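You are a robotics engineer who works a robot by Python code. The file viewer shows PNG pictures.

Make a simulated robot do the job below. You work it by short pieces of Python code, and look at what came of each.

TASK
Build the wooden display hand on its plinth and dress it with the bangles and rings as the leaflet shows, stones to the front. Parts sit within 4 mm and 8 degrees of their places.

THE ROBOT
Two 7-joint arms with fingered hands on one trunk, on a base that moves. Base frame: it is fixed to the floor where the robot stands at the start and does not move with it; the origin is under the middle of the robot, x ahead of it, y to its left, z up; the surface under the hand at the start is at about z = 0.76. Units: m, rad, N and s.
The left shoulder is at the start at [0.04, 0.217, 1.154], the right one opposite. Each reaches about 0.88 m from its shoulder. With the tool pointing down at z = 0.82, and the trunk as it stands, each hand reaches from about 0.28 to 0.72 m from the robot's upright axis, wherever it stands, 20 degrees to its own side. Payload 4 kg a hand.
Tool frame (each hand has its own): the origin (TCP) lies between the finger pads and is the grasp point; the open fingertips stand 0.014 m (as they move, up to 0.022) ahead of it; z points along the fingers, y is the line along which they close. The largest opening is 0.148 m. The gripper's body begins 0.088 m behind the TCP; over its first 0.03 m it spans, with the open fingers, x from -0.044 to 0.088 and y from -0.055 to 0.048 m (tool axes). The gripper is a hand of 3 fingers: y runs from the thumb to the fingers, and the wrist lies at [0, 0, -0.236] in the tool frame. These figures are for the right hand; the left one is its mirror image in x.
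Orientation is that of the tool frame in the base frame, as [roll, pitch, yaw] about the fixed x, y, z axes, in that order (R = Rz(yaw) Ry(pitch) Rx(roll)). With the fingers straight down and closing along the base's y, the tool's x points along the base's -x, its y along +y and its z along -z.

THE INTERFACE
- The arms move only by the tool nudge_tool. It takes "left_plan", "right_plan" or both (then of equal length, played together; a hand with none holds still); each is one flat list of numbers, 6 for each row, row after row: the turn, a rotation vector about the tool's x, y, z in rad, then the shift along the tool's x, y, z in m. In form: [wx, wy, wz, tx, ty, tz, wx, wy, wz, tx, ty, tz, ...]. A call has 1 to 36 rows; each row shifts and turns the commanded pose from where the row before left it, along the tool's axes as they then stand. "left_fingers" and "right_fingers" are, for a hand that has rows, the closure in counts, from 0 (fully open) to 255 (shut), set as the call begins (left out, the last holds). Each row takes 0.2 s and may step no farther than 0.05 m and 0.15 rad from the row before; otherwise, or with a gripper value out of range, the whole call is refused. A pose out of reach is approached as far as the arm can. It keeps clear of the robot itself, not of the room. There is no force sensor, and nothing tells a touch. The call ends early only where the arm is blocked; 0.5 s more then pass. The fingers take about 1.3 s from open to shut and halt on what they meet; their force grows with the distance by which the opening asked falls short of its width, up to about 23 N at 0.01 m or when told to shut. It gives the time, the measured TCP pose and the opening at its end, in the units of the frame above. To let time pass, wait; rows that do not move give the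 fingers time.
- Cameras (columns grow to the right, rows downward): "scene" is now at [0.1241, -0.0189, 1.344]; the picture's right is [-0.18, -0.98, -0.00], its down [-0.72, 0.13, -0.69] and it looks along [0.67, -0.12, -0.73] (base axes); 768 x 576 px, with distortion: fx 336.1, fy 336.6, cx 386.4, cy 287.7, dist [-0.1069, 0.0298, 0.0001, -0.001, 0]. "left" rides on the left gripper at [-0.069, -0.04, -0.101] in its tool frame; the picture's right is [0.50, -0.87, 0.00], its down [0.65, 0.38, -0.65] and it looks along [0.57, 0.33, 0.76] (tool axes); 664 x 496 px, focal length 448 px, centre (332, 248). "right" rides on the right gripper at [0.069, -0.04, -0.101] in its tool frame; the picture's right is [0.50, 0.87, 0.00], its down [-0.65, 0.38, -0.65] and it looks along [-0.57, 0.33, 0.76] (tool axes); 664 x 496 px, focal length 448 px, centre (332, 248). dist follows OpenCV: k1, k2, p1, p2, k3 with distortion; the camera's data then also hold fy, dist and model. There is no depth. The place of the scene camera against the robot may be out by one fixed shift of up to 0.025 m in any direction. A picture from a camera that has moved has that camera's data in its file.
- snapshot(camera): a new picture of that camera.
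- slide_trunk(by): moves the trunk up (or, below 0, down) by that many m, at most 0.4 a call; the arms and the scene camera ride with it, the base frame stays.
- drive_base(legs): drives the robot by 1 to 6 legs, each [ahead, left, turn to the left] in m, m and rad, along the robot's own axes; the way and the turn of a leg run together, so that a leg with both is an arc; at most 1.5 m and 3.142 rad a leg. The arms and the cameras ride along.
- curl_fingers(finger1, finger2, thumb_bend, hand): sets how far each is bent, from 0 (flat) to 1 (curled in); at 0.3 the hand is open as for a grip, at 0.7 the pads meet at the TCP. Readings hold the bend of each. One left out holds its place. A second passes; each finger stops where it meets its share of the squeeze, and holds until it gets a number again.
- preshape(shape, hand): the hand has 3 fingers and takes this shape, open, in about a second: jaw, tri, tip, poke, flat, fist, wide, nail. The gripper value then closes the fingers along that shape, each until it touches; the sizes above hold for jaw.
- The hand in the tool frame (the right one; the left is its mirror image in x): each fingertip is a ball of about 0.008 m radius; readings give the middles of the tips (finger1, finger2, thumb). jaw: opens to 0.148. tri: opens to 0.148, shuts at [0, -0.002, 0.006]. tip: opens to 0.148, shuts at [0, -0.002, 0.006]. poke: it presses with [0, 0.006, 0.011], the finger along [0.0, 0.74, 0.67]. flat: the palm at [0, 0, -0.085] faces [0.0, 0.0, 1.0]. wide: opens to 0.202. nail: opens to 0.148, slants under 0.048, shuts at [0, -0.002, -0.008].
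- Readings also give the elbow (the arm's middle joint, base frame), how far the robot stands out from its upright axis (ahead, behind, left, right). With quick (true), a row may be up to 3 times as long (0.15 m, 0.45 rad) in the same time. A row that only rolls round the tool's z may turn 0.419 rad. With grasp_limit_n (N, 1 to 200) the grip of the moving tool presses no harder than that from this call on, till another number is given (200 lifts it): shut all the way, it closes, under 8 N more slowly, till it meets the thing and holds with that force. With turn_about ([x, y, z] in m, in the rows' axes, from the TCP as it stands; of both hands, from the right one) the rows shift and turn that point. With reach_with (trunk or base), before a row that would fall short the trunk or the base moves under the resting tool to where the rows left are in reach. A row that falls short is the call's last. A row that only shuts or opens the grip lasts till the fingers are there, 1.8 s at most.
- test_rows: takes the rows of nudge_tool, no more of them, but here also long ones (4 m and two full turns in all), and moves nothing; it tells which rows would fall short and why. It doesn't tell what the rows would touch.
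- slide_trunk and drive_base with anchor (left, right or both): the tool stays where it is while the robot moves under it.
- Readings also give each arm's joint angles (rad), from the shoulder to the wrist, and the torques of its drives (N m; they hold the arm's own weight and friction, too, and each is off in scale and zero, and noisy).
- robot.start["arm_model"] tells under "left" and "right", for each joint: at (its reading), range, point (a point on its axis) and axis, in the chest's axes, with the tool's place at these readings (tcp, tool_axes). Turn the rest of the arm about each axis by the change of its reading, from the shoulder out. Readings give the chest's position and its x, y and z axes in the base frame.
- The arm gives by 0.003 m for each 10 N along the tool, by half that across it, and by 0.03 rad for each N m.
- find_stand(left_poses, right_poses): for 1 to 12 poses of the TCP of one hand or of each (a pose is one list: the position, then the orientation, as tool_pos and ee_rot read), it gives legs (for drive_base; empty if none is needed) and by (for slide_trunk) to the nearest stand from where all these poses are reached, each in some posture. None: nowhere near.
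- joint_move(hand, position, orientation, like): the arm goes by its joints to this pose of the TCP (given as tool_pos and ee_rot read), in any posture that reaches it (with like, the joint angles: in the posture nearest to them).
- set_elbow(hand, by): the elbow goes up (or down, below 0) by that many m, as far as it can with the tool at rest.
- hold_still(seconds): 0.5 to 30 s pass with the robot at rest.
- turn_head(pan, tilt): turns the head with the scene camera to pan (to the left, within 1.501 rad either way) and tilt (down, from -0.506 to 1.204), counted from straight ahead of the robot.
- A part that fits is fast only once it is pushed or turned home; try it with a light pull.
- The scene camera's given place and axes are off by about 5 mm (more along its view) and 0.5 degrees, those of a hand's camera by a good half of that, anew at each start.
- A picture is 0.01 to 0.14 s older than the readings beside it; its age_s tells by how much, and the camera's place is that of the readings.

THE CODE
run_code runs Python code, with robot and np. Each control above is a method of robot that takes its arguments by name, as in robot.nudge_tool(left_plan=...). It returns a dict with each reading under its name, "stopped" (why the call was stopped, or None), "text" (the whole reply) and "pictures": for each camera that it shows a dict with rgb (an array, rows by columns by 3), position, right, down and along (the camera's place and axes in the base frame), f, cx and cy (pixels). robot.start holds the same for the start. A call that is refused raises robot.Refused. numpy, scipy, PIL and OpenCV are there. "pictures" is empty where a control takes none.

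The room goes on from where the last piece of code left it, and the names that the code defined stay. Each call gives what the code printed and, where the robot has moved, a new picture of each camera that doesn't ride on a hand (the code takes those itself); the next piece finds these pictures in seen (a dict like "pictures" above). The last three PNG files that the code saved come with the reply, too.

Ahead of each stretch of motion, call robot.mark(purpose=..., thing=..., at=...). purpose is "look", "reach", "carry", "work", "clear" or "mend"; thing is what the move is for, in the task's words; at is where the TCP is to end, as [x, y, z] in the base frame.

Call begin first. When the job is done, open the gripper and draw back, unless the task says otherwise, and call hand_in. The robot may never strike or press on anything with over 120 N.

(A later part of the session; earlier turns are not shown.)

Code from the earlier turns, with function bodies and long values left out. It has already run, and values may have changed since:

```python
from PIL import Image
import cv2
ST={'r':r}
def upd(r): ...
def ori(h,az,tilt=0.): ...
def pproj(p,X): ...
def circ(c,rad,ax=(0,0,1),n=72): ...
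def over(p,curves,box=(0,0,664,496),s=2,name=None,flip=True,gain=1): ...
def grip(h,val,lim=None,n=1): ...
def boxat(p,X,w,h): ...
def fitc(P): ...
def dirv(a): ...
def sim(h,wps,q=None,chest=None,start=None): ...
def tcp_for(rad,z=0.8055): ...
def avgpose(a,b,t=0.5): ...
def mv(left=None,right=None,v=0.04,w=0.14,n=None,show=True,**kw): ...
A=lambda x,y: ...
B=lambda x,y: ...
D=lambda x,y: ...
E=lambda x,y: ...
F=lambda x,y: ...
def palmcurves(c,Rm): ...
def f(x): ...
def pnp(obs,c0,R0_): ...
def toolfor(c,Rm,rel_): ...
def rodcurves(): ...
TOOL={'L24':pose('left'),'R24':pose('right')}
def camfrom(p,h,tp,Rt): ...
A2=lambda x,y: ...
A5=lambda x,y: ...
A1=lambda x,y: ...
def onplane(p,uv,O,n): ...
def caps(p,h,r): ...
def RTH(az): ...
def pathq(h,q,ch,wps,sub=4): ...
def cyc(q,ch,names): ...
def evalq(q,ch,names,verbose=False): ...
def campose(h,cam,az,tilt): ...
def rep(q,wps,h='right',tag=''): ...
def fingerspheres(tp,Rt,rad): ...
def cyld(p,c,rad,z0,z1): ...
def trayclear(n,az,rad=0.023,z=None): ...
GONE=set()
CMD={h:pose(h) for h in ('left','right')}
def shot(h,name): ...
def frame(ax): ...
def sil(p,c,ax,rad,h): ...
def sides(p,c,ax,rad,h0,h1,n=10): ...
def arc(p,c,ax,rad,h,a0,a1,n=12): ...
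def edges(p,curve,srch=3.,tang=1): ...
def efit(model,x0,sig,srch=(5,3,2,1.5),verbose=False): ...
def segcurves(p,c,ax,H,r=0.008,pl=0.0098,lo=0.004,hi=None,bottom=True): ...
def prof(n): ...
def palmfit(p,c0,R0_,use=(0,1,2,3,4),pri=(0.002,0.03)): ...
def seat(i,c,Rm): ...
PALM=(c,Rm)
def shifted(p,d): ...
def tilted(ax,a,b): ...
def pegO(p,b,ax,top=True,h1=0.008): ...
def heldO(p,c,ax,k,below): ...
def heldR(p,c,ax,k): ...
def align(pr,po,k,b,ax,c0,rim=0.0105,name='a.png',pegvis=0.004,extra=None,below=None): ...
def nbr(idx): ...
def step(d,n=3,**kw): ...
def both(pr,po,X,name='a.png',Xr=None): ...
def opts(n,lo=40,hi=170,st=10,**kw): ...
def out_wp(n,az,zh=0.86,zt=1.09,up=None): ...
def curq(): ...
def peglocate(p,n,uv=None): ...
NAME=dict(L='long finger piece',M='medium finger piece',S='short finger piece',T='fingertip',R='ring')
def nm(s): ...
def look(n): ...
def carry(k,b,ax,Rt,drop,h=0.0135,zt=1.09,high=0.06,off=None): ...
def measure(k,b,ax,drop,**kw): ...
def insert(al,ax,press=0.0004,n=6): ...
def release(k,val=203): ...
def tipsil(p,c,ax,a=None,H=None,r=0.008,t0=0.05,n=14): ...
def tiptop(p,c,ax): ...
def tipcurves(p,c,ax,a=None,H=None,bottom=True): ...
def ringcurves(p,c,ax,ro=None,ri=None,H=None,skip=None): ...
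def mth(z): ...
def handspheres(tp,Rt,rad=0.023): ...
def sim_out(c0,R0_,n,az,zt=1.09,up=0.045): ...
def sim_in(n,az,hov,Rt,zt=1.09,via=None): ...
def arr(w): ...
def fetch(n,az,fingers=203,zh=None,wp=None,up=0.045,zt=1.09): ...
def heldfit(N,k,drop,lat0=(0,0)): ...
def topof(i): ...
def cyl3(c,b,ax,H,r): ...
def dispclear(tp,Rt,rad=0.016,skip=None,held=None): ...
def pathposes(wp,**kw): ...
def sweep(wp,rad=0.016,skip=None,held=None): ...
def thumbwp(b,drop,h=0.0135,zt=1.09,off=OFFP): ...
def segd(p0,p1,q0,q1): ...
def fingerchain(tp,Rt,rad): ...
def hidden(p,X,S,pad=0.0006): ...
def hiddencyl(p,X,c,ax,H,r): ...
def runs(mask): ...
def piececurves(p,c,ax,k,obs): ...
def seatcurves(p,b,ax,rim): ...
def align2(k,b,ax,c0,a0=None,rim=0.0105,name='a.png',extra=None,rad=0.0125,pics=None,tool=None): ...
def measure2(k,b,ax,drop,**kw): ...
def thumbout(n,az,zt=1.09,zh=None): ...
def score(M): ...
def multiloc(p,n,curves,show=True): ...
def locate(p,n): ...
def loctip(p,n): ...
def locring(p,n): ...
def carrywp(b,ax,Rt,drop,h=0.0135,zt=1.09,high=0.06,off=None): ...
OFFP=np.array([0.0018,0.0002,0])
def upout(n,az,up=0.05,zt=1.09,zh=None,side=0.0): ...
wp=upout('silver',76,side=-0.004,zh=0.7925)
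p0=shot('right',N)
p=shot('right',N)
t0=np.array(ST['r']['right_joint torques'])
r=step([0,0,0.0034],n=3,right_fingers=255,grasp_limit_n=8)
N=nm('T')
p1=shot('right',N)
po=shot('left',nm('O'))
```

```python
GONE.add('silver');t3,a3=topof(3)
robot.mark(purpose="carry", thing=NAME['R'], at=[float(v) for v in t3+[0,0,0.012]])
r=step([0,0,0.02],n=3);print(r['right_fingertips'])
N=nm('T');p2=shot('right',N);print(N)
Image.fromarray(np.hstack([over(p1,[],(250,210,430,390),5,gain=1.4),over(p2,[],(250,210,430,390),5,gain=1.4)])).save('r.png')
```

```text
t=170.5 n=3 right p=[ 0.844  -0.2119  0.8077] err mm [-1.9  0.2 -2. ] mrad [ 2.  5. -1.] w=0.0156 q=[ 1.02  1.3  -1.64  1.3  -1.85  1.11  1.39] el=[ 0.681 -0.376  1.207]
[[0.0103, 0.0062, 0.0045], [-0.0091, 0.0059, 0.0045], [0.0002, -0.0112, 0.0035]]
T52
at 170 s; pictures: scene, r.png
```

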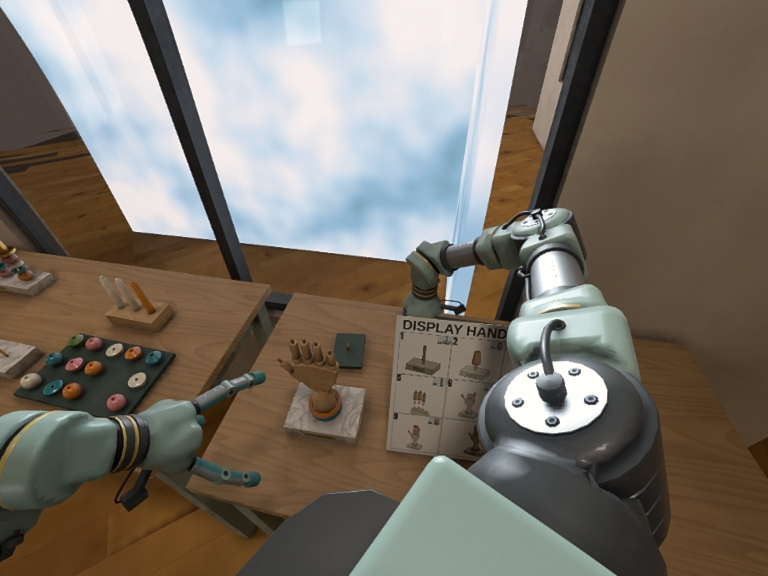

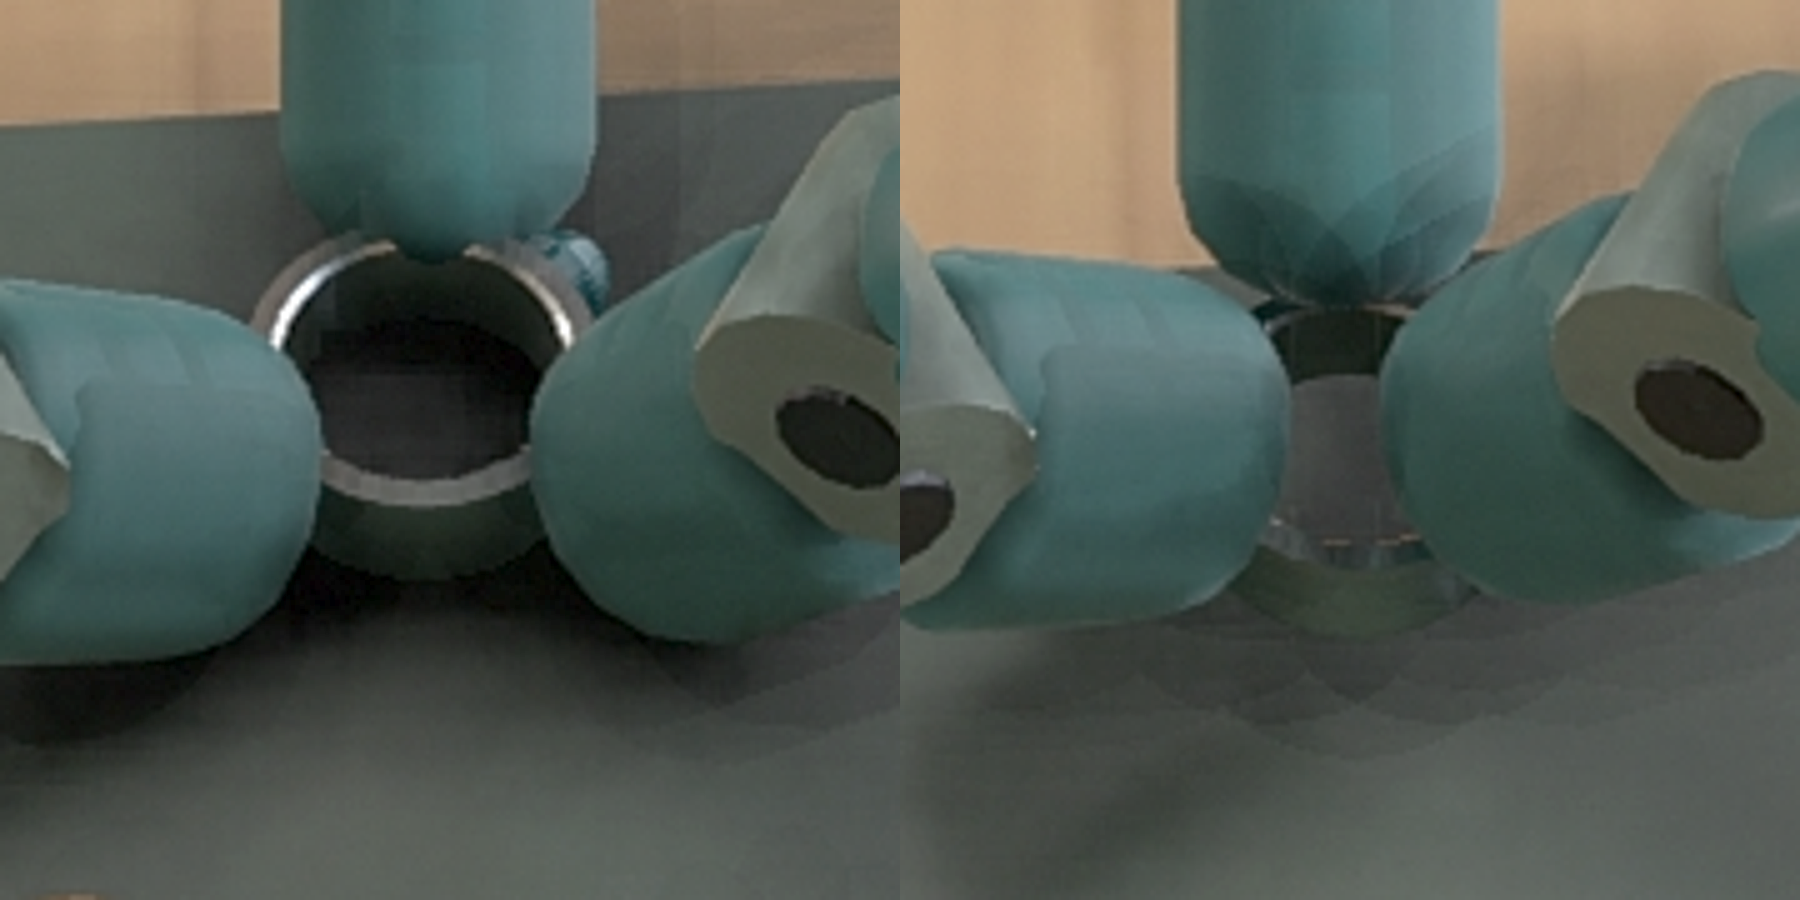

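```python
N=nm('T');p3=shot('right',N);tp,Rt=TOOL[N];print(tp)
po=shot('left',nm('O'))
i1=over(po,[],boxat(po,np.array([0.844,-0.212,0.795]),60,60),15,gain=1.5)
cvs=[(circ(np.array([tp[0],tp[1],zz]),0.011),i) for i,zz in enumerate((0.779,0.789,0.799))]
Image.fromarray(np.hstack([i1,over(p3,cvs,(250,210,430,390),5,gain=1.6)])).save('r.png')
print(ST['r']['text'])
```

```text
[ 0.8442 -0.2124  0.8073]
time_s: 170.5
left_tool_pos: [0.4862, 0.1027, 1.004]
left_ee_rot: [2.746, -0.587, 0.036]
left_width: 0.1479
left_shape: jaw
left_bend: [0.3, 0.3, 0.3]
left_fingertips: [[-0.0716, 0.0409, 0.0058], [0.0711, 0.0415, 0.0058], [-0.0008, -0.0823, 0.0066]]
left_joint angles: [1.002, 0.29, -1.159, 1.962, -2.414, 1.501, 1.593]
left_joint torques: [16.09, -0.72, 6.33, 3.06, 0.02, -0.48, 0.03]
left_elbow: [0.1201, 0.3028, 1.0968]
right_tool_pos: [0.844, -0.2119, 0.8077]
right_ee_rot: [3.137, -0.002, -2.341]
right_width: 0.0156
right_shape: jaw
right_bend: [0.68, 0.7, 0.66]
right_fingertips: [[0.0103, 0.0062, 0.0045], [-0.0091, 0.0059, 0.0045], [0.0002, -0.0112, 0.0035]]
right_joint angles: [1.021, 1.3, -1.644, 1.299, -1.85, 1.11, 1.388]
right_joint torques: [9.24, 8.66, 6.3, -0.63, 0.02, 0.16, -0.08]
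right_elbow: [0.6806, -0.3755, 1.2072]
right joints allow a turn about the tool's z of: [1.571, -4.363]
trunk travel left (down, up): [-0.446, 0.06]
robot x, y, heading: [0.1443, -0.1546, 0.92]
stands out: [0.494, 0.276, 0.358, 0.653]
chest position: [0.1494, -0.1521, 1.2753]
chest axes: [[0.6045, 0.7966, -0.0038], [-0.7966, 0.6045, 0.0021], [0.004, 0.0017, 1.0]]
head pan, tilt: [-0.902, 0.721]
at 170 s; pictures: r.png
```

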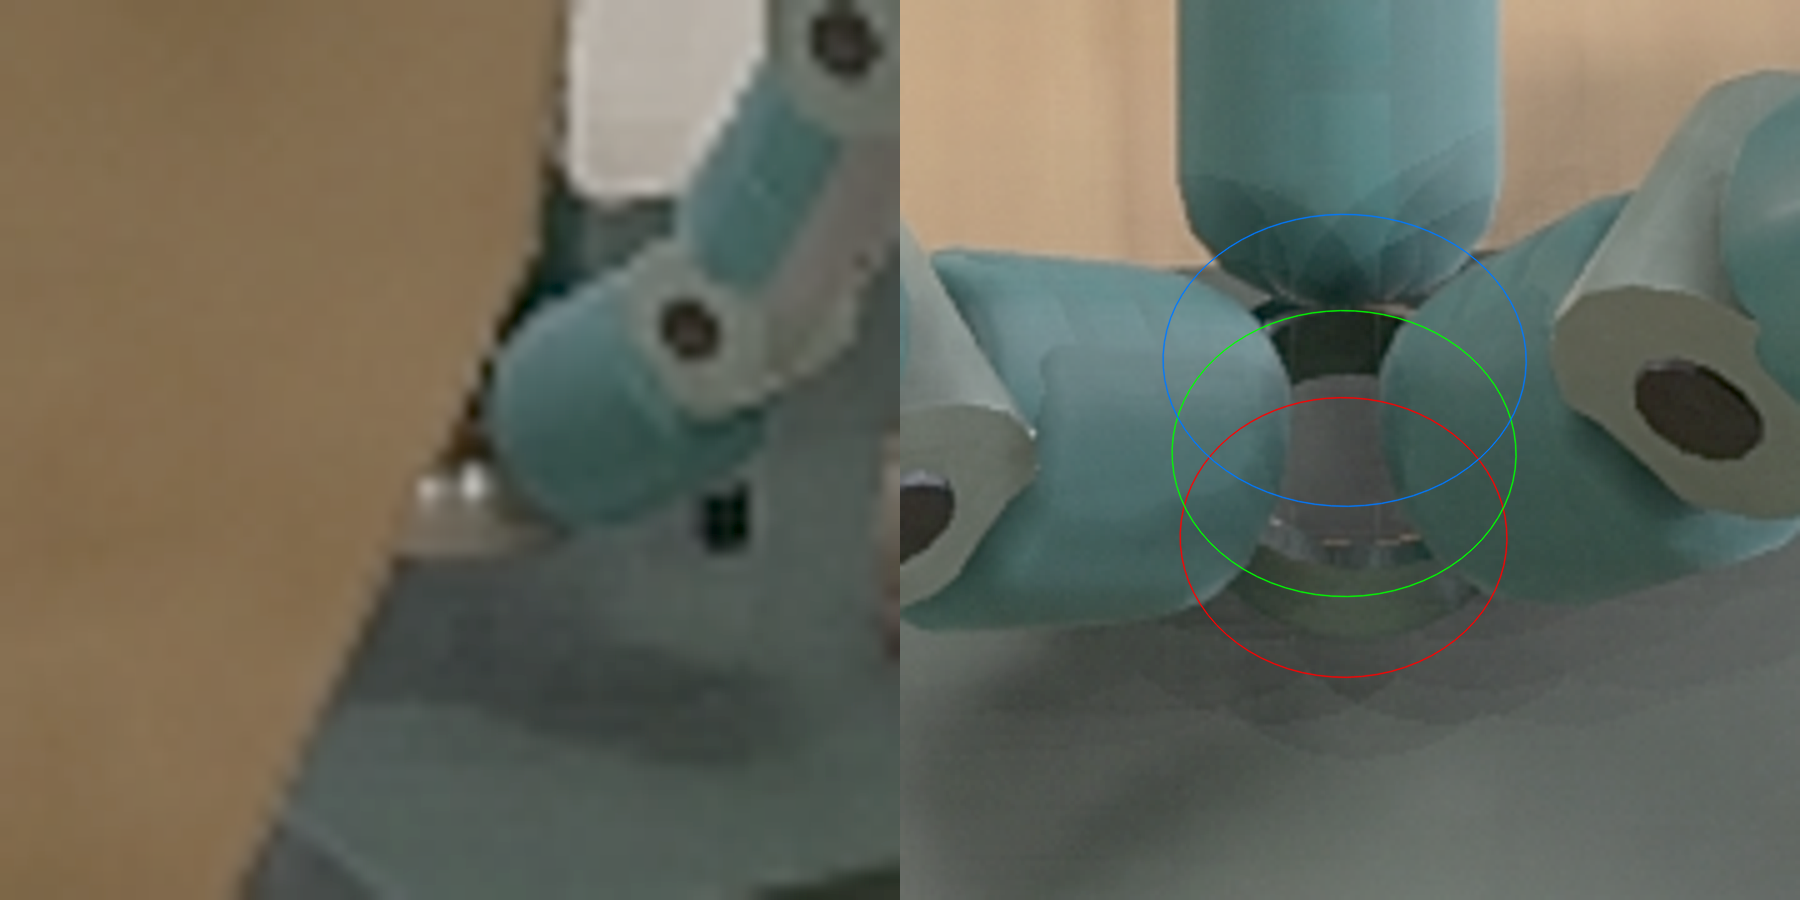

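```python
r=upd(robot.hold_still(seconds=2));print(r['right_fingertips'],r['right_width'],r['right_bend'])
N=nm('T');p4=shot('right',N)
Image.fromarray(np.hstack([over(p3,[],(270,230,410,370),6,gain=1.8),over(p4,[],(270,230,410,370),6,gain=1.8)])).save('r.png')
```

```text
[[0.0103, 0.0062, 0.0045], [-0.0091, 0.0059, 0.0045], [0.0002, -0.0112, 0.0035]] 0.0156 [0.68, 0.7, 0.66]
at 172 s; pictures: scene, r.png
```

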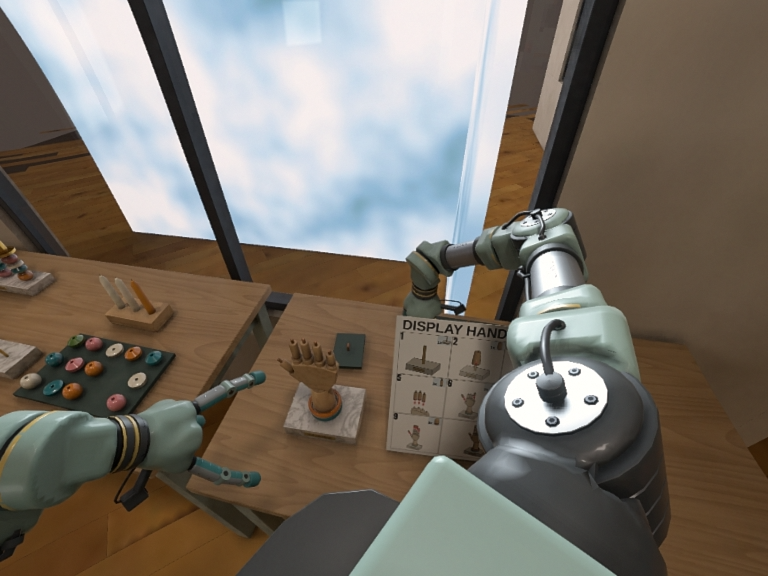

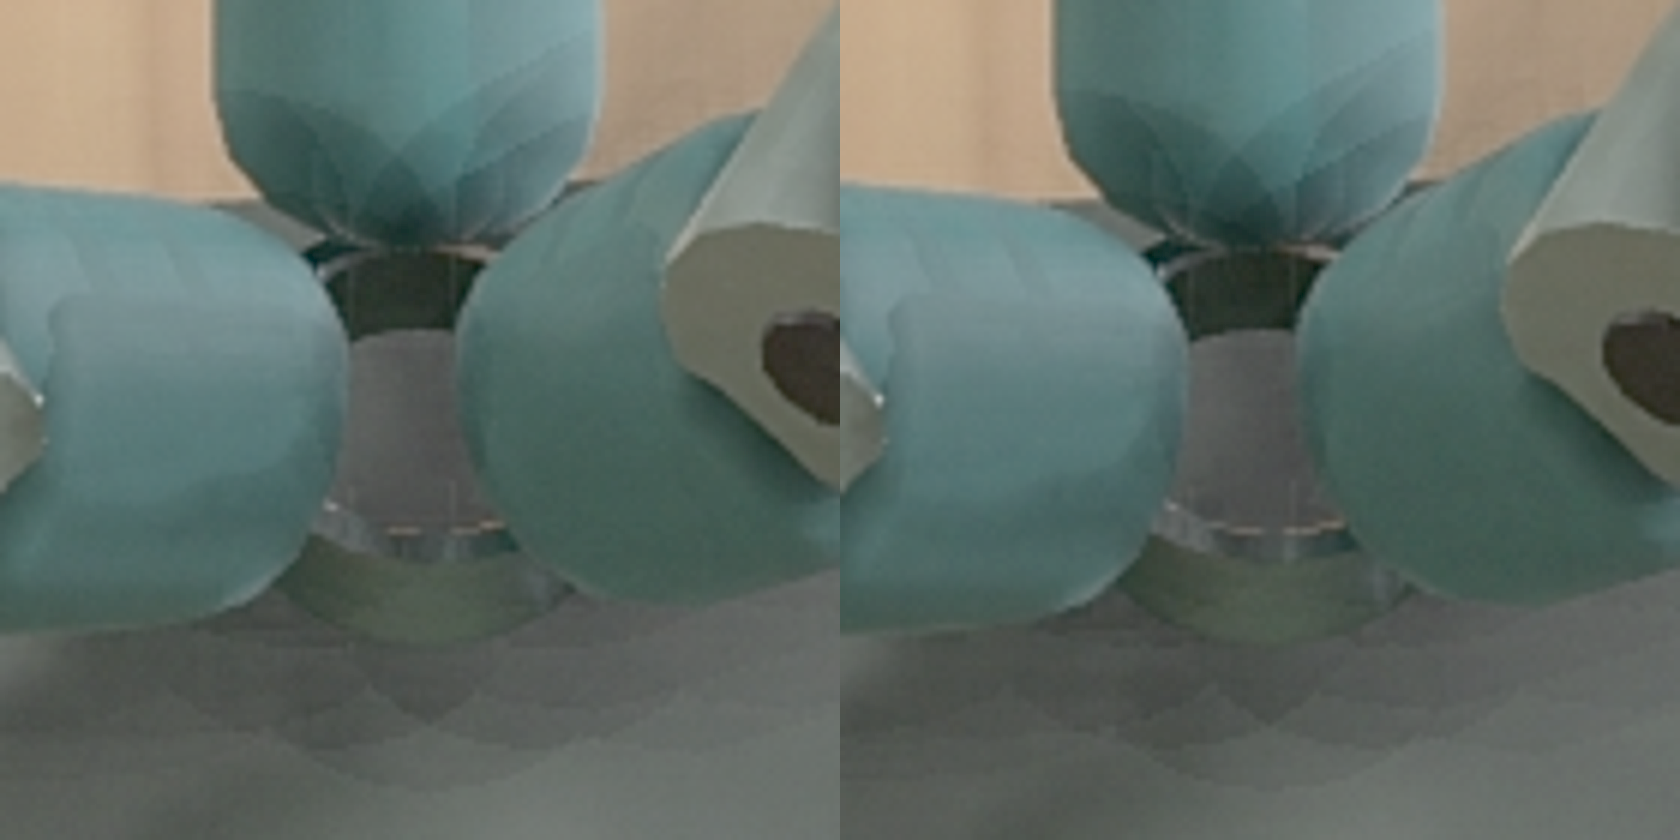

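```python
a_=cv2.cvtColor(p3['rgb'],cv2.COLOR_RGB2GRAY).astype(np.float32);b_=cv2.cvtColor(p4['rgb'],cv2.COLOR_RGB2GRAY).astype(np.float32)
print(np.abs(a_-b_)[150:250,290:360].mean())
drop=0.0228;Rt=ori('right',212.7);c0,R0_=CMD['right']
hov=t3+a3*(0.0085+drop)+OFFP+dirv(83)*0.0005;zt=1.09
wp=[(c0+[0,0,0.05],R0_,0.01),([c0[0],c0[1],zt],R0_,0.06),([hov[0],hov[1]+0.003,zt+0.005],Rt,0.025),(hov,Rt)]
sweep(wp,rad=0.0115,skip=3,v=None) if False else sweep(wp,rad=0.0115,skip=3)
rep(curq(),wp,tag='pred')
r=mv(right=wp,v=0.032,w=0.13);print(r['right_fingertips'])
N=nm('H');pr=shot('right',N);po=shot('left',nm('O'));ST['pics']=(pr,po);ST['tool']=TOOL[N]
both(pr,po,t3+a3*0.012)
```

```text
1.9251429
rows 27 display (0.0073, 2) left 0.060
pred q [ 1.6   0.94 -1.58  1.94 -2.17  1.92 -0.32] el [ 0.708 -0.231  1.282] leaf 0.123 marg [1.27 1.08 0.92 0.57 0.57 0.72 1.61] err 0.0000
t=178.9 n=30 right p=[0.6389 0.0407 1.0489] err mm [-1.2  0.7 -0.7] mrad [5. 1. 1.] w=0.0157 q=[ 1.57  0.95 -1.55  1.97 -2.19  1.92 -0.3 ] el=[ 0.706 -0.235  1.285]
[[0.0103, 0.0062, 0.0045], [-0.0091, 0.0059, 0.0045], [0.0002, -0.0112, 0.0035]]
at 179 s; pictures: scene, a.png
```

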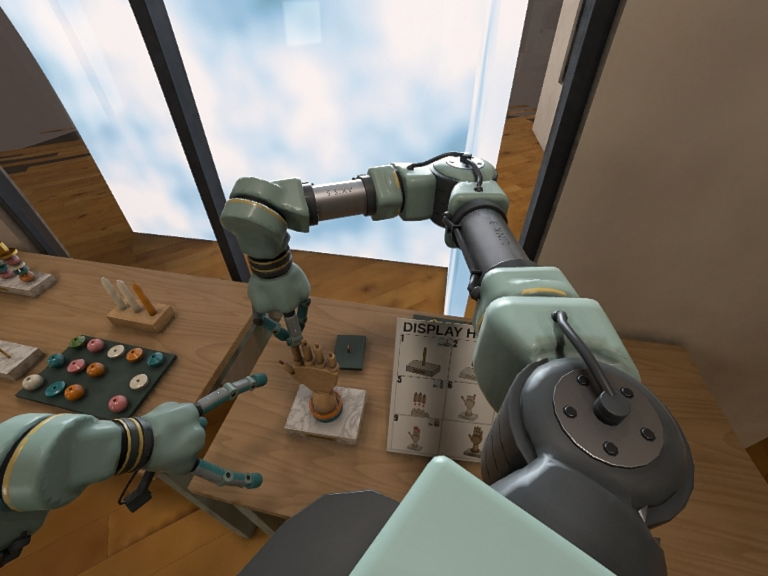

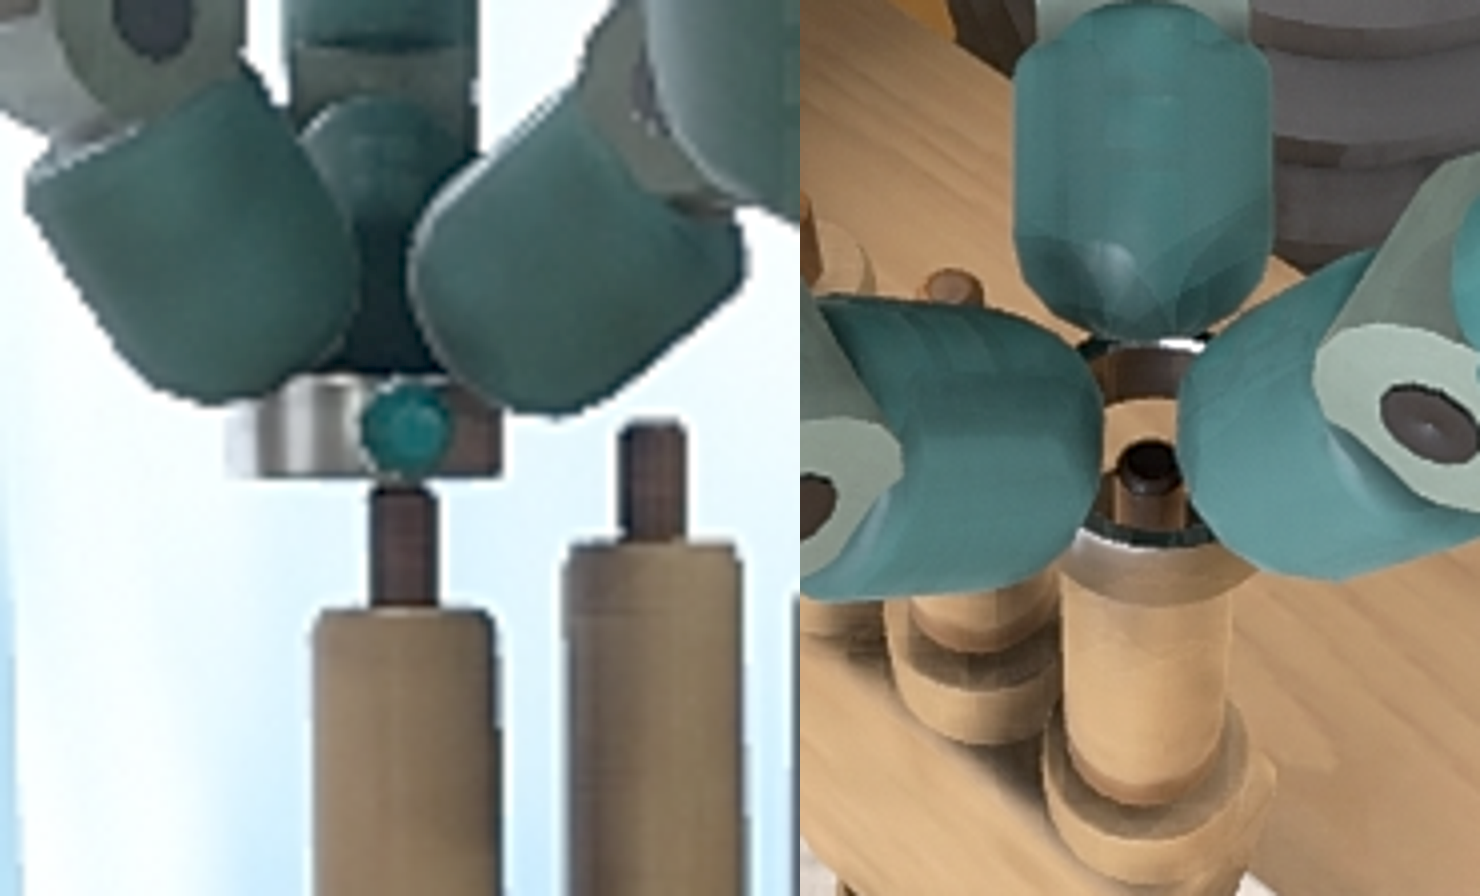

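```python
def ringheld(p,c,a):
    e=np.degrees(np.arcsin(((p['position']-c)@a)/np.linalg.norm(p['position']-c)))
    if e<30: return sides(p,c,a,0.011,0.0007,0.0065,6)+[arc(p,c,a,0.011,0,-65,5,8),arc(p,c,a,0.011,0,45,70,4)]
    return [arc(p,c,a,0.011,0.0002,-50,50,14),arc(p,c,a,0.011,0.008,-35,35,10),arc(p,c,a,0.0088,0.008,-35,35,10),arc(p,c,a,0.0088,0.0,150,210,10),arc(p,c,a,0.0088,0.008,150,210,10)]
def fingertop(p,t,a,L):
    "t: centre of the top face; L: length of the piece"
    e=np.degrees(np.arcsin(((p['position']-t)@a)/np.linalg.norm(p['position']-t)))
    if e<30: return sides(p,t,a,0.0078,-L+0.009,-0.002,14)+sides(p,t,a,0.003,0.001,0.008,6)+[arc(p,t,a,0.0068,0,-80,-35,4),arc(p,t,a,0.0068,0,35,80,4)]
    return sides(p,t,a,0.0078,-L+0.008,-0.002,14)+sides(p,t,a,0.003,0.001,0.0083,6)+[arc(p,t,a,0.0027,0.0093,120,240,8),arc(p,t,a,0.0075,-L+0.001,-60,60,10),arc(p,t,a,0.003,0,-70,70,8)]
def hiddenring(p,X,c,a):
    o=p['position'];out=np.zeros(len(X),bool)
    for i,x in enumerate(X):
        u=o-x;u/=np.linalg.norm(u);P=x+np.linspace(0.001,0.08,200)[:,None]*u;h=(P-c)@a;rad=np.linalg.norm(P-c-h[:,None]*a,axis=1)
        out[i]=np.any((h>-0.0005)&(h<0.0085)&(rad>0.0083)&(rad<0.0115))
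    return out
def alignring(t0_,ax,c0,L=0.0425,rad=0.0113,name='a.png'):
    pr,po=ST['pics'];tp,Rt=ST['tool'];shifted(pr,0);S=fingerchain(tp,Rt,rad)
    def full(z):
        c=c0+z[:3];a=tilted(ax,z[3],z[4]);t=t0_+z[5:8];af=tilted(ax,z[11],z[12]);q=dict(pr);q['position']=pr['position']+z[8:11]
        return [(po,cv,0) for cv in ringheld(po,c,a)]+[(po,cv,1) for cv in fingertop(po,t,af,L)]+[(q,cv,0) for cv in ringheld(q,c,a)]+[(q,cv,1) for cv in fingertop(q,t,af,L)]
    z=np.zeros(13);z[10]=0.002;sig=[0.003]*3+[0.02]*2+[0.0012]*3+[0.0012]*3+[0.02]*2;z0=z.copy()
    for it in range(2):
        F=full(z);sel=[]
        for j,(p_,cv,t) in enumerate(F):
            h=hidden(p_,cv,[(c_+z[8:11]*[1,1,0],s) for c_,s in S],pad=0.0002)
            if t: h|=hiddenring(p_,cv,c0+z[:3],ax)
            sel+=[(j,ix) for ix in runs(~h)]
        def m(zz):
            F=full(zz);return [(F[j][0],F[j][1][ix]) for j,ix in sel]
        z,e=efit(m,z0 if it==0 else np.r_[z[:3],0,0,z[5:11],0,0],sig,srch=(6,4,2.5,1.5,1.5) if it==0 else (2.5,1.5,1.5))
    c=c0+z[:3];a=tilted(ax,z[3],z[4]);t=t0_+z[5:8];af=tilted(ax,z[11],z[12]);d=c-t;hgt=d@ax;lat=d-hgt*ax
    print('offset mm',np.round(lat*1000,2),'bottom over top %.1f'%(hgt*1000),'ring tilt',np.round(np.degrees(a-ax),1),'finger tilt',np.round(np.degrees(af-ax),1),'top shift',np.round(z[5:8]*1000,1),'cam',np.round(z[8:11]*1000,1),'res %.2f'%e)
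    M=m(z);q=M[-1][0]
    i1=over(po,[(cv,1) for p_,cv in M if p_ is po],boxat(po,t-ax*0.003,90,112),8,gain=1.5);i2=over(q,[(cv,1) for p_,cv in M if p_ is not po],boxat(q,c-ax*0.005,120,150),6,gain=1.3)
    Image.fromarray(np.hstack([i1,i2[:896]])).save(name)
    return dict(c=c,a=a,b=t,lat=lat,h=hgt,af=af)
def stoneaz(p,c,hue,guess,rs=0.0132,show='s.png'):
    "heading of the stone from the middle of its coloured patch"
    X=c+dirv(guess)*rs+[0,0,0.004];u,v=pproj(p,X)[0];R_=int(0.0075*p['f']/np.linalg.norm(X-p['position']))+1
    x0,y0=int(u-R_),int(v-R_);im=p['rgb'][y0:y0+2*R_+1,x0:x0+2*R_+1].astype(float);r_,g_,b_=im[...,0],im[...,1],im[...,2]
    w=((g_+b_)/2-r_)/((g_+b_)/2+10)*(b_<g_*1.25)*(r_<110) if hue=='teal' else (r_-g_)/(r_+10)*(b_>g_*0.9)
    m_=(w>0.42);n,lab=cv2.connectedComponents(m_.astype(np.uint8));k=1+np.argmax([(lab==i).sum() for i in range(1,n)]);m_=lab==k
    hull=np.zeros(m_.shape,np.uint8);cv2.fillConvexPoly(hull,cv2.convexHull(np.argwhere(m_)[:,::-1].astype(np.int32)),1);yy,xx=np.nonzero(hull);uv=np.array([x0+xx.mean()+0.5,y0+yy.mean()+0.5])
    A=np.arange(guess-40,guess+40,0.25);E=[np.linalg.norm(pproj(p,c+dirv(a)*rs+[0,0,0.004])[0]-uv) for a in A];az=A[np.argmin(E)]
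    print('stone az %.1f miss %.1f px, area %d'%(az,min(E),len(xx)))
    if show: over(p,[(circ(c+dirv(az)*rs+[0,0,0.004],0.0033,p['position']-c),3),(np.array([c+dirv(173)*rs+[0,0,0.004]]),0)],boxat(p,c+[0,0,0.004],50,36),16,show,gain=1.5)
    return az
tp,Rt=ST['tool']
al=alignring(t3,a3,tp+Rt[:,2]*0.021+[0.0005,0.001,0]);print('drop %.4f'%((al['c']-tp)@Rt[:,2]))
sa=stoneaz(po,al['c'],'teal',170)
```

```text
offset mm [1.95 2.39 0.01] bottom over top 10.0 ring tilt [0.1 0.3 0. ] finger tilt [-0.6  0.5  0. ] top shift [ 0.8 -0.3 -0. ] cam [2.8 0.6 2.9] res 0.15
drop 0.0207
stone az 167.0 miss 0.1 px, area 102
at 179 s; pictures: a.png, s.png
```

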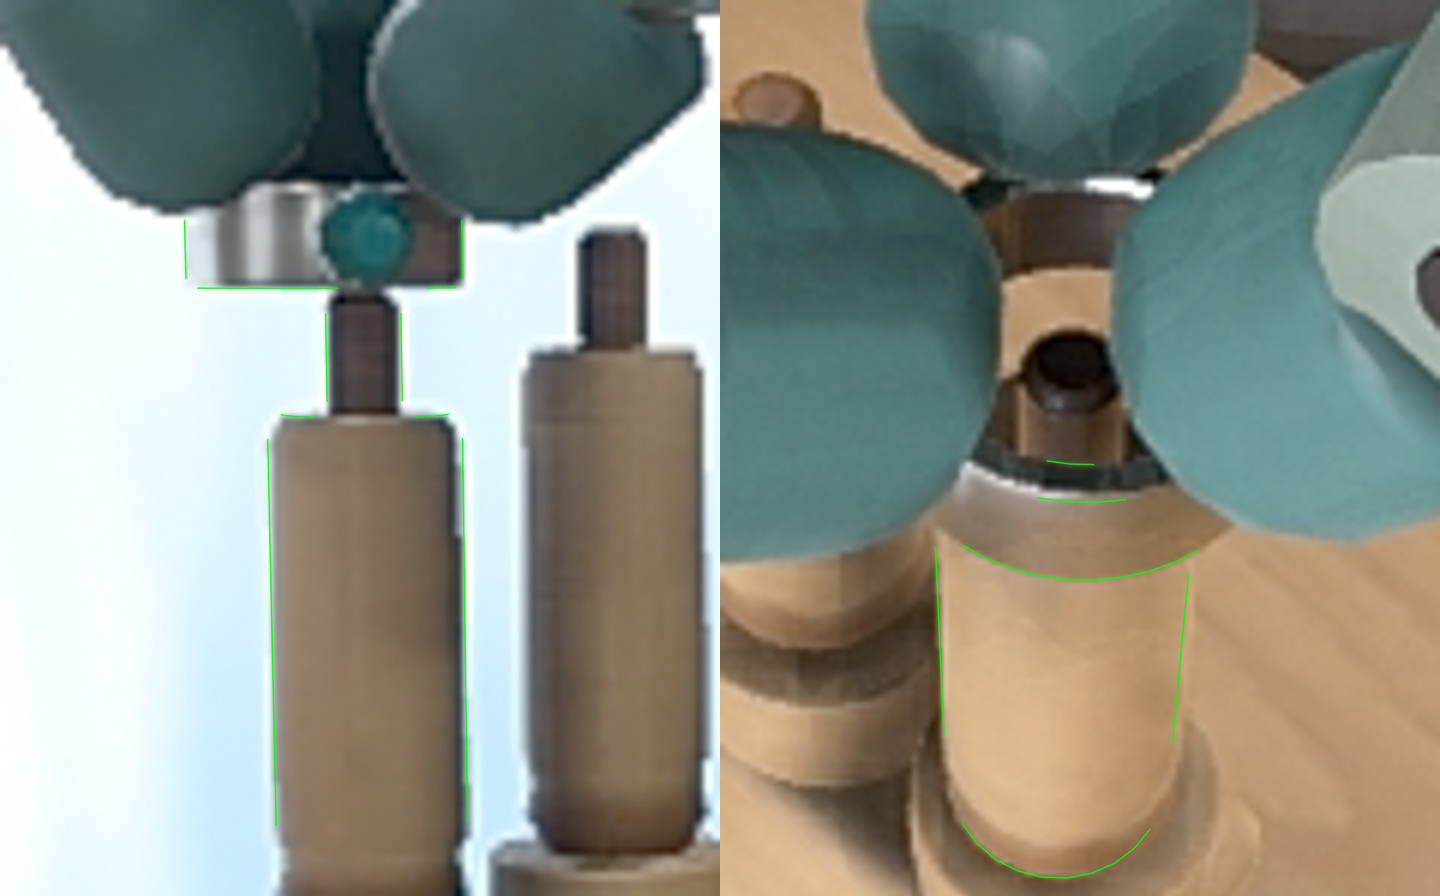

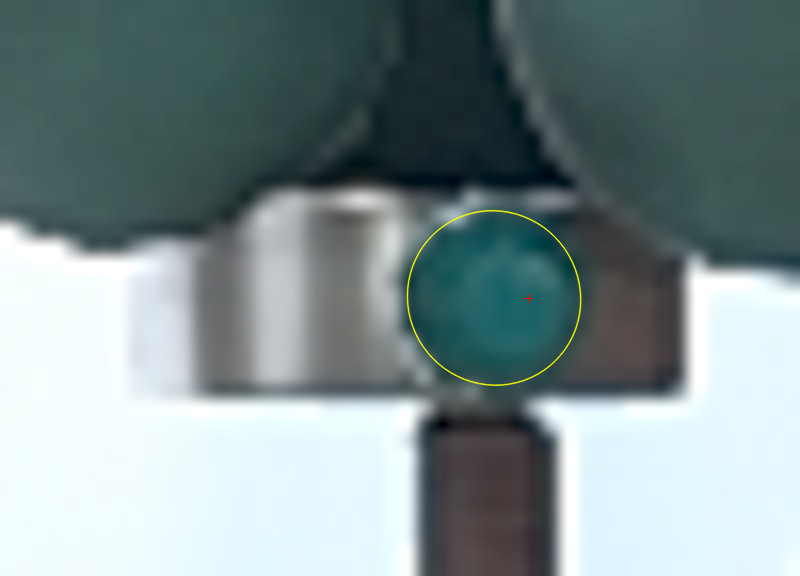

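```python
c0=CMD['right'][0];Rt=ori('right',217.7)
r=mv(right=[(c0-al['lat']-a3*0.003,Rt,0.001),(c0-al['lat']-a3*(al['h']-0.0025),Rt)],n=4)
def measring(t,ax,drop,**kw):
    N=nm('H');pr=shot('right',N);po=shot('left',nm('O'));ST['pics']=(pr,po);ST['tool']=TOOL[N];tp,Rt=TOOL[N]
    al=alignring(t,ax,tp+Rt[:,2]*drop+[0.0015,0.0005,0],**kw);print('drop %.4f'%((al['c']-tp)@Rt[:,2]));return al
al=measring(al['b'],a3,0.0207);sa=stoneaz(ST['pics'][1],al['c'],'teal',170,rs=0.0125)
```

```text
t=180.3 n=4 right p=[0.6378 0.0387 1.0416] err mm [-0.4  1.  -0.5] mrad [ 5.  4. -4.] w=0.0157 q=[ 1.56  0.96 -1.56  1.98 -2.19  1.9  -0.37] el=[ 0.709 -0.236  1.282]
offset mm [ 0.38  0.2  -0.  ] bottom over top 0.7 ring tilt [-2.7  0.8 -0. ] finger tilt [-1.4  0.2 -0. ] top shift [ 0.9 -0.8  2.5] cam [ 1.7 -1.7 -0.1] res 0.18
drop 0.0197
stone az 172.5 miss 0.2 px, area 101
at 180 s; pictures: scene, a.png, s.png
```

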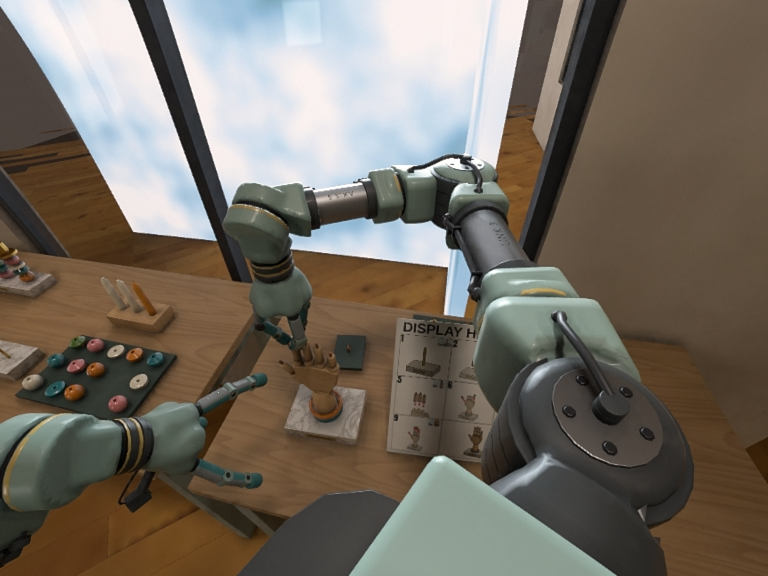

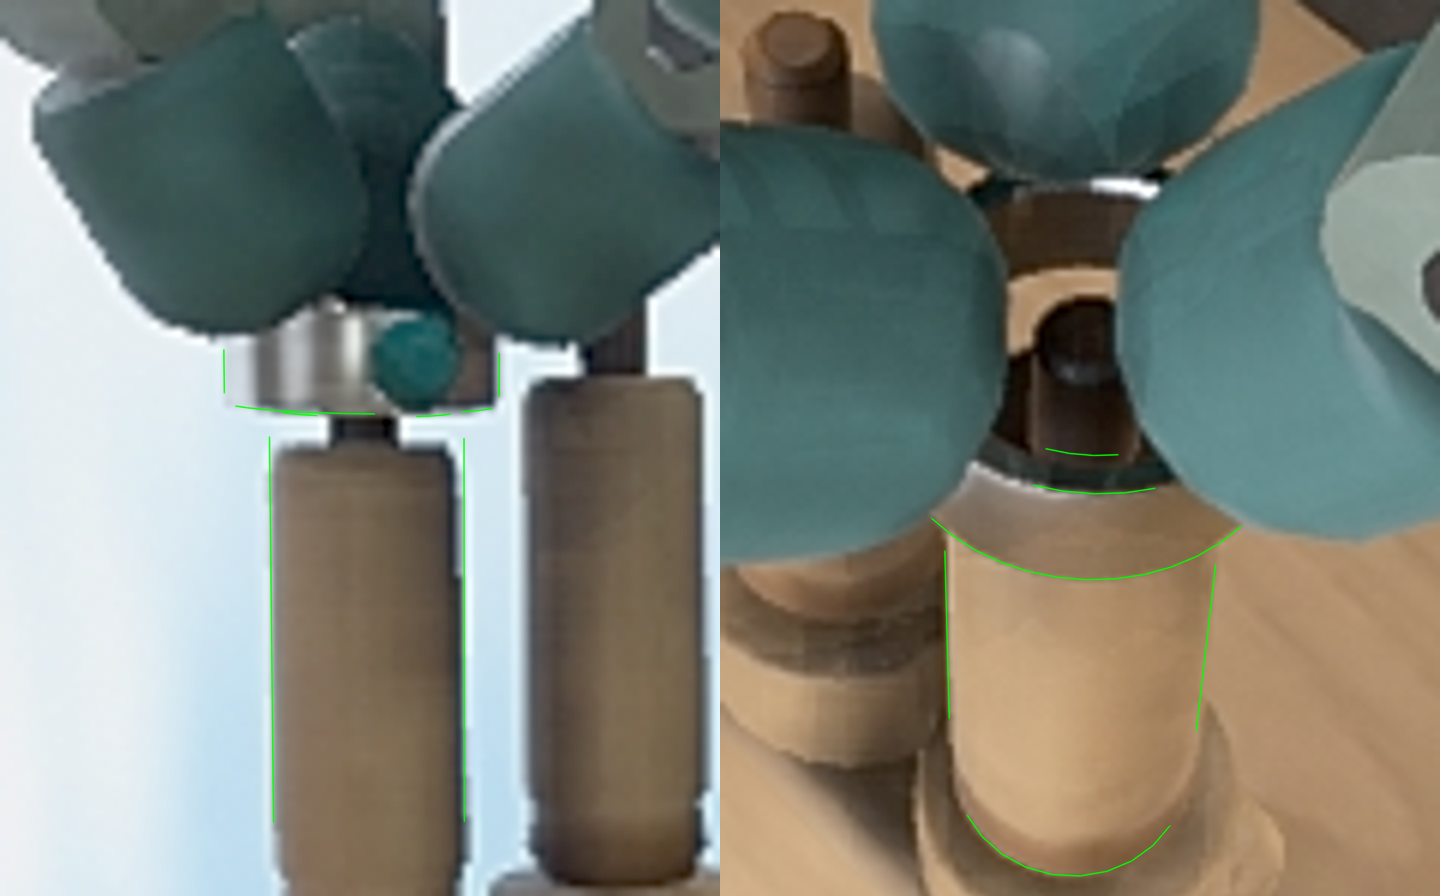

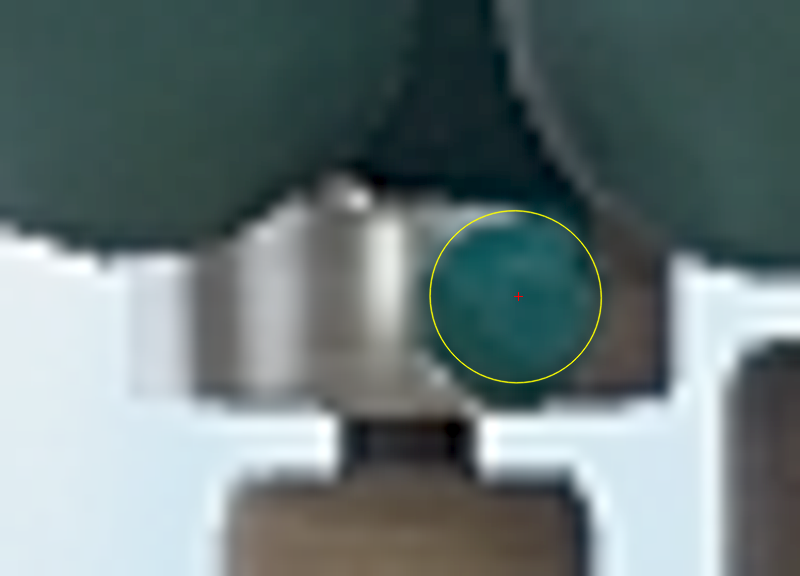

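```python
t0=np.array(ST['r']['right_joint torques']);c0=CMD['right'][0]
r=mv(right=[(c0+[-0.0003,-0.0003,-0.0015],None,0.0003),(c0+[-0.0003,-0.0003,-0.0064],None)],n=4);print('dtorque',np.round(np.array(r['right_joint torques'])-t0,1),r['right_fingertips'])
pr=shot('right',nm('H'));po=shot('left',nm('O'));both(pr,po,t3-a3*0.003)
```

```text
t=181.6 n=4 right p=[0.6372 0.0365 1.0345] err mm [-0.7 -0.9 -1.2] mrad [ 5.  4. -4.] w=0.0157 q=[ 1.54  0.96 -1.57  1.98 -2.2   1.89 -0.36] el=[ 0.707 -0.24   1.276]
dtorque [-0.1  1.2  0.   0.7  0.  -0.   0.1] [[0.0103, 0.0062, 0.0045], [-0.0091, 0.0059, 0.0045], [0.0002, -0.0112, 0.0035]]
at 182 s; pictures: scene, a.png
```

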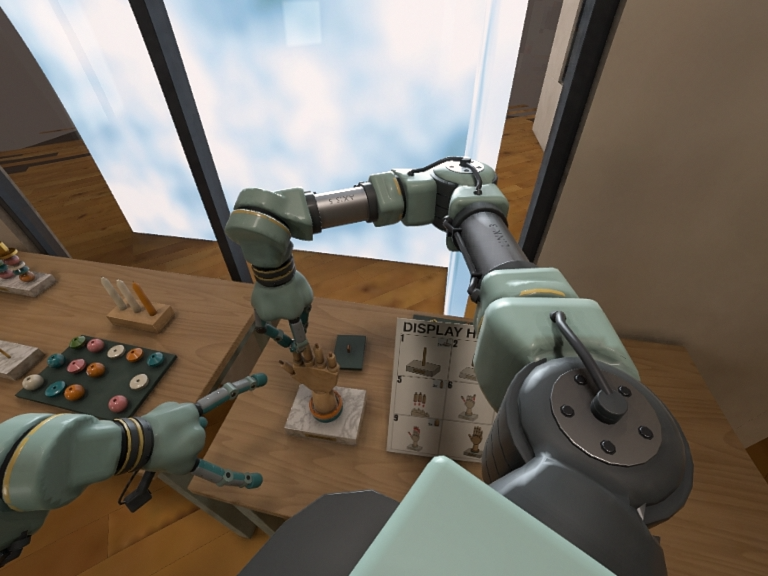

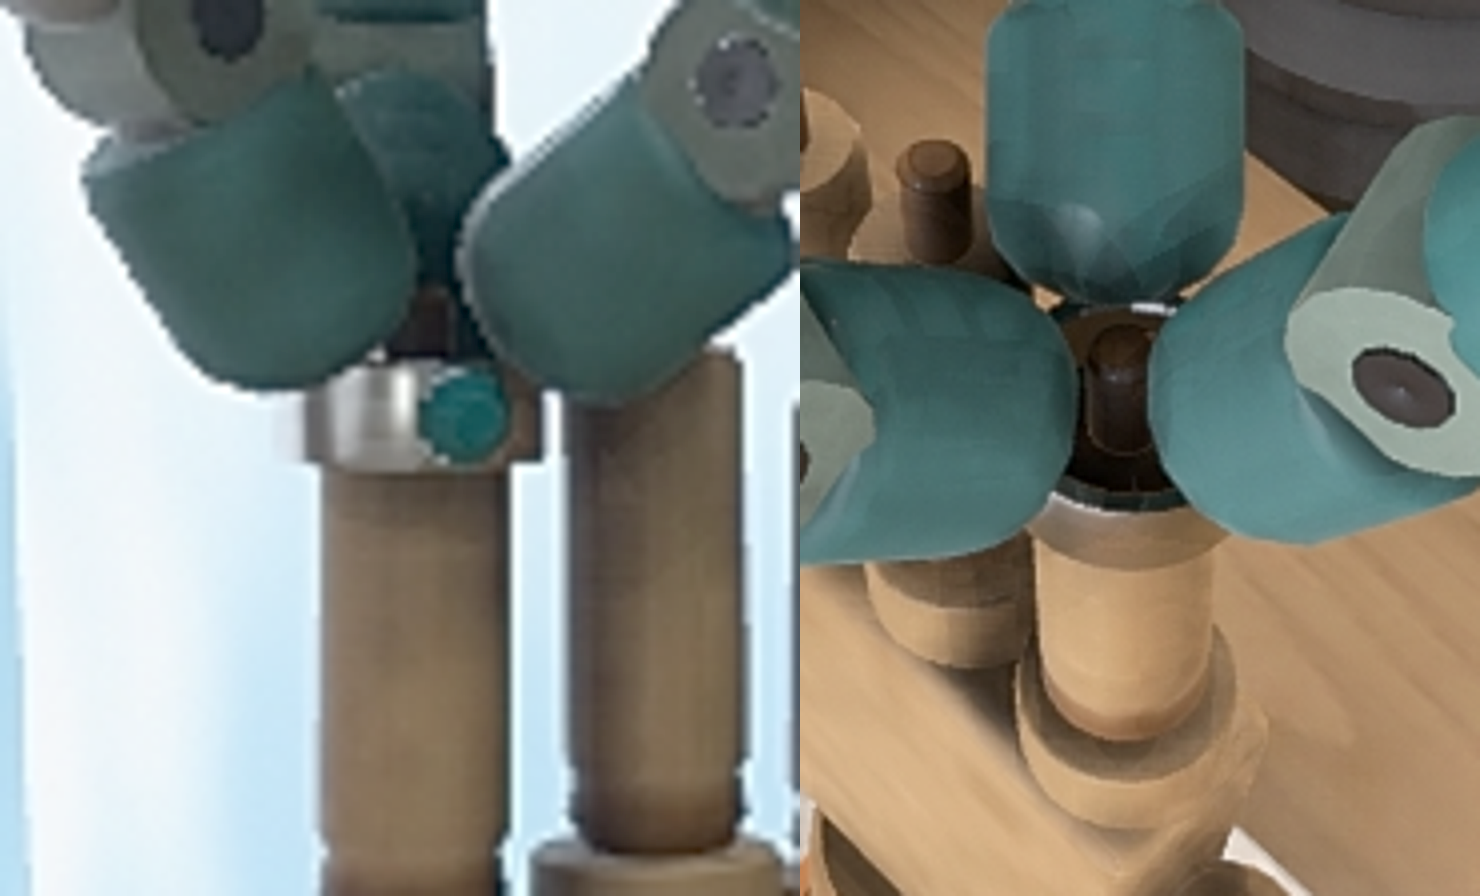

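```python
r=release('R',215)
pr=shot('right',nm('H'));po=shot('left',nm('O'));b3,_=seat(3,*PALM);both(pr,po,b3+a3*0.022)
```

```text
t 182.5 None right p [0.6373, 0.0364, 1.0345] w 0.0237 [[0.0169, 0.0099, 0.0064], [-0.0171, 0.0098, 0.0056], [0.0004, -0.0202, 0.0061]]
at 183 s; pictures: scene, a.png
```

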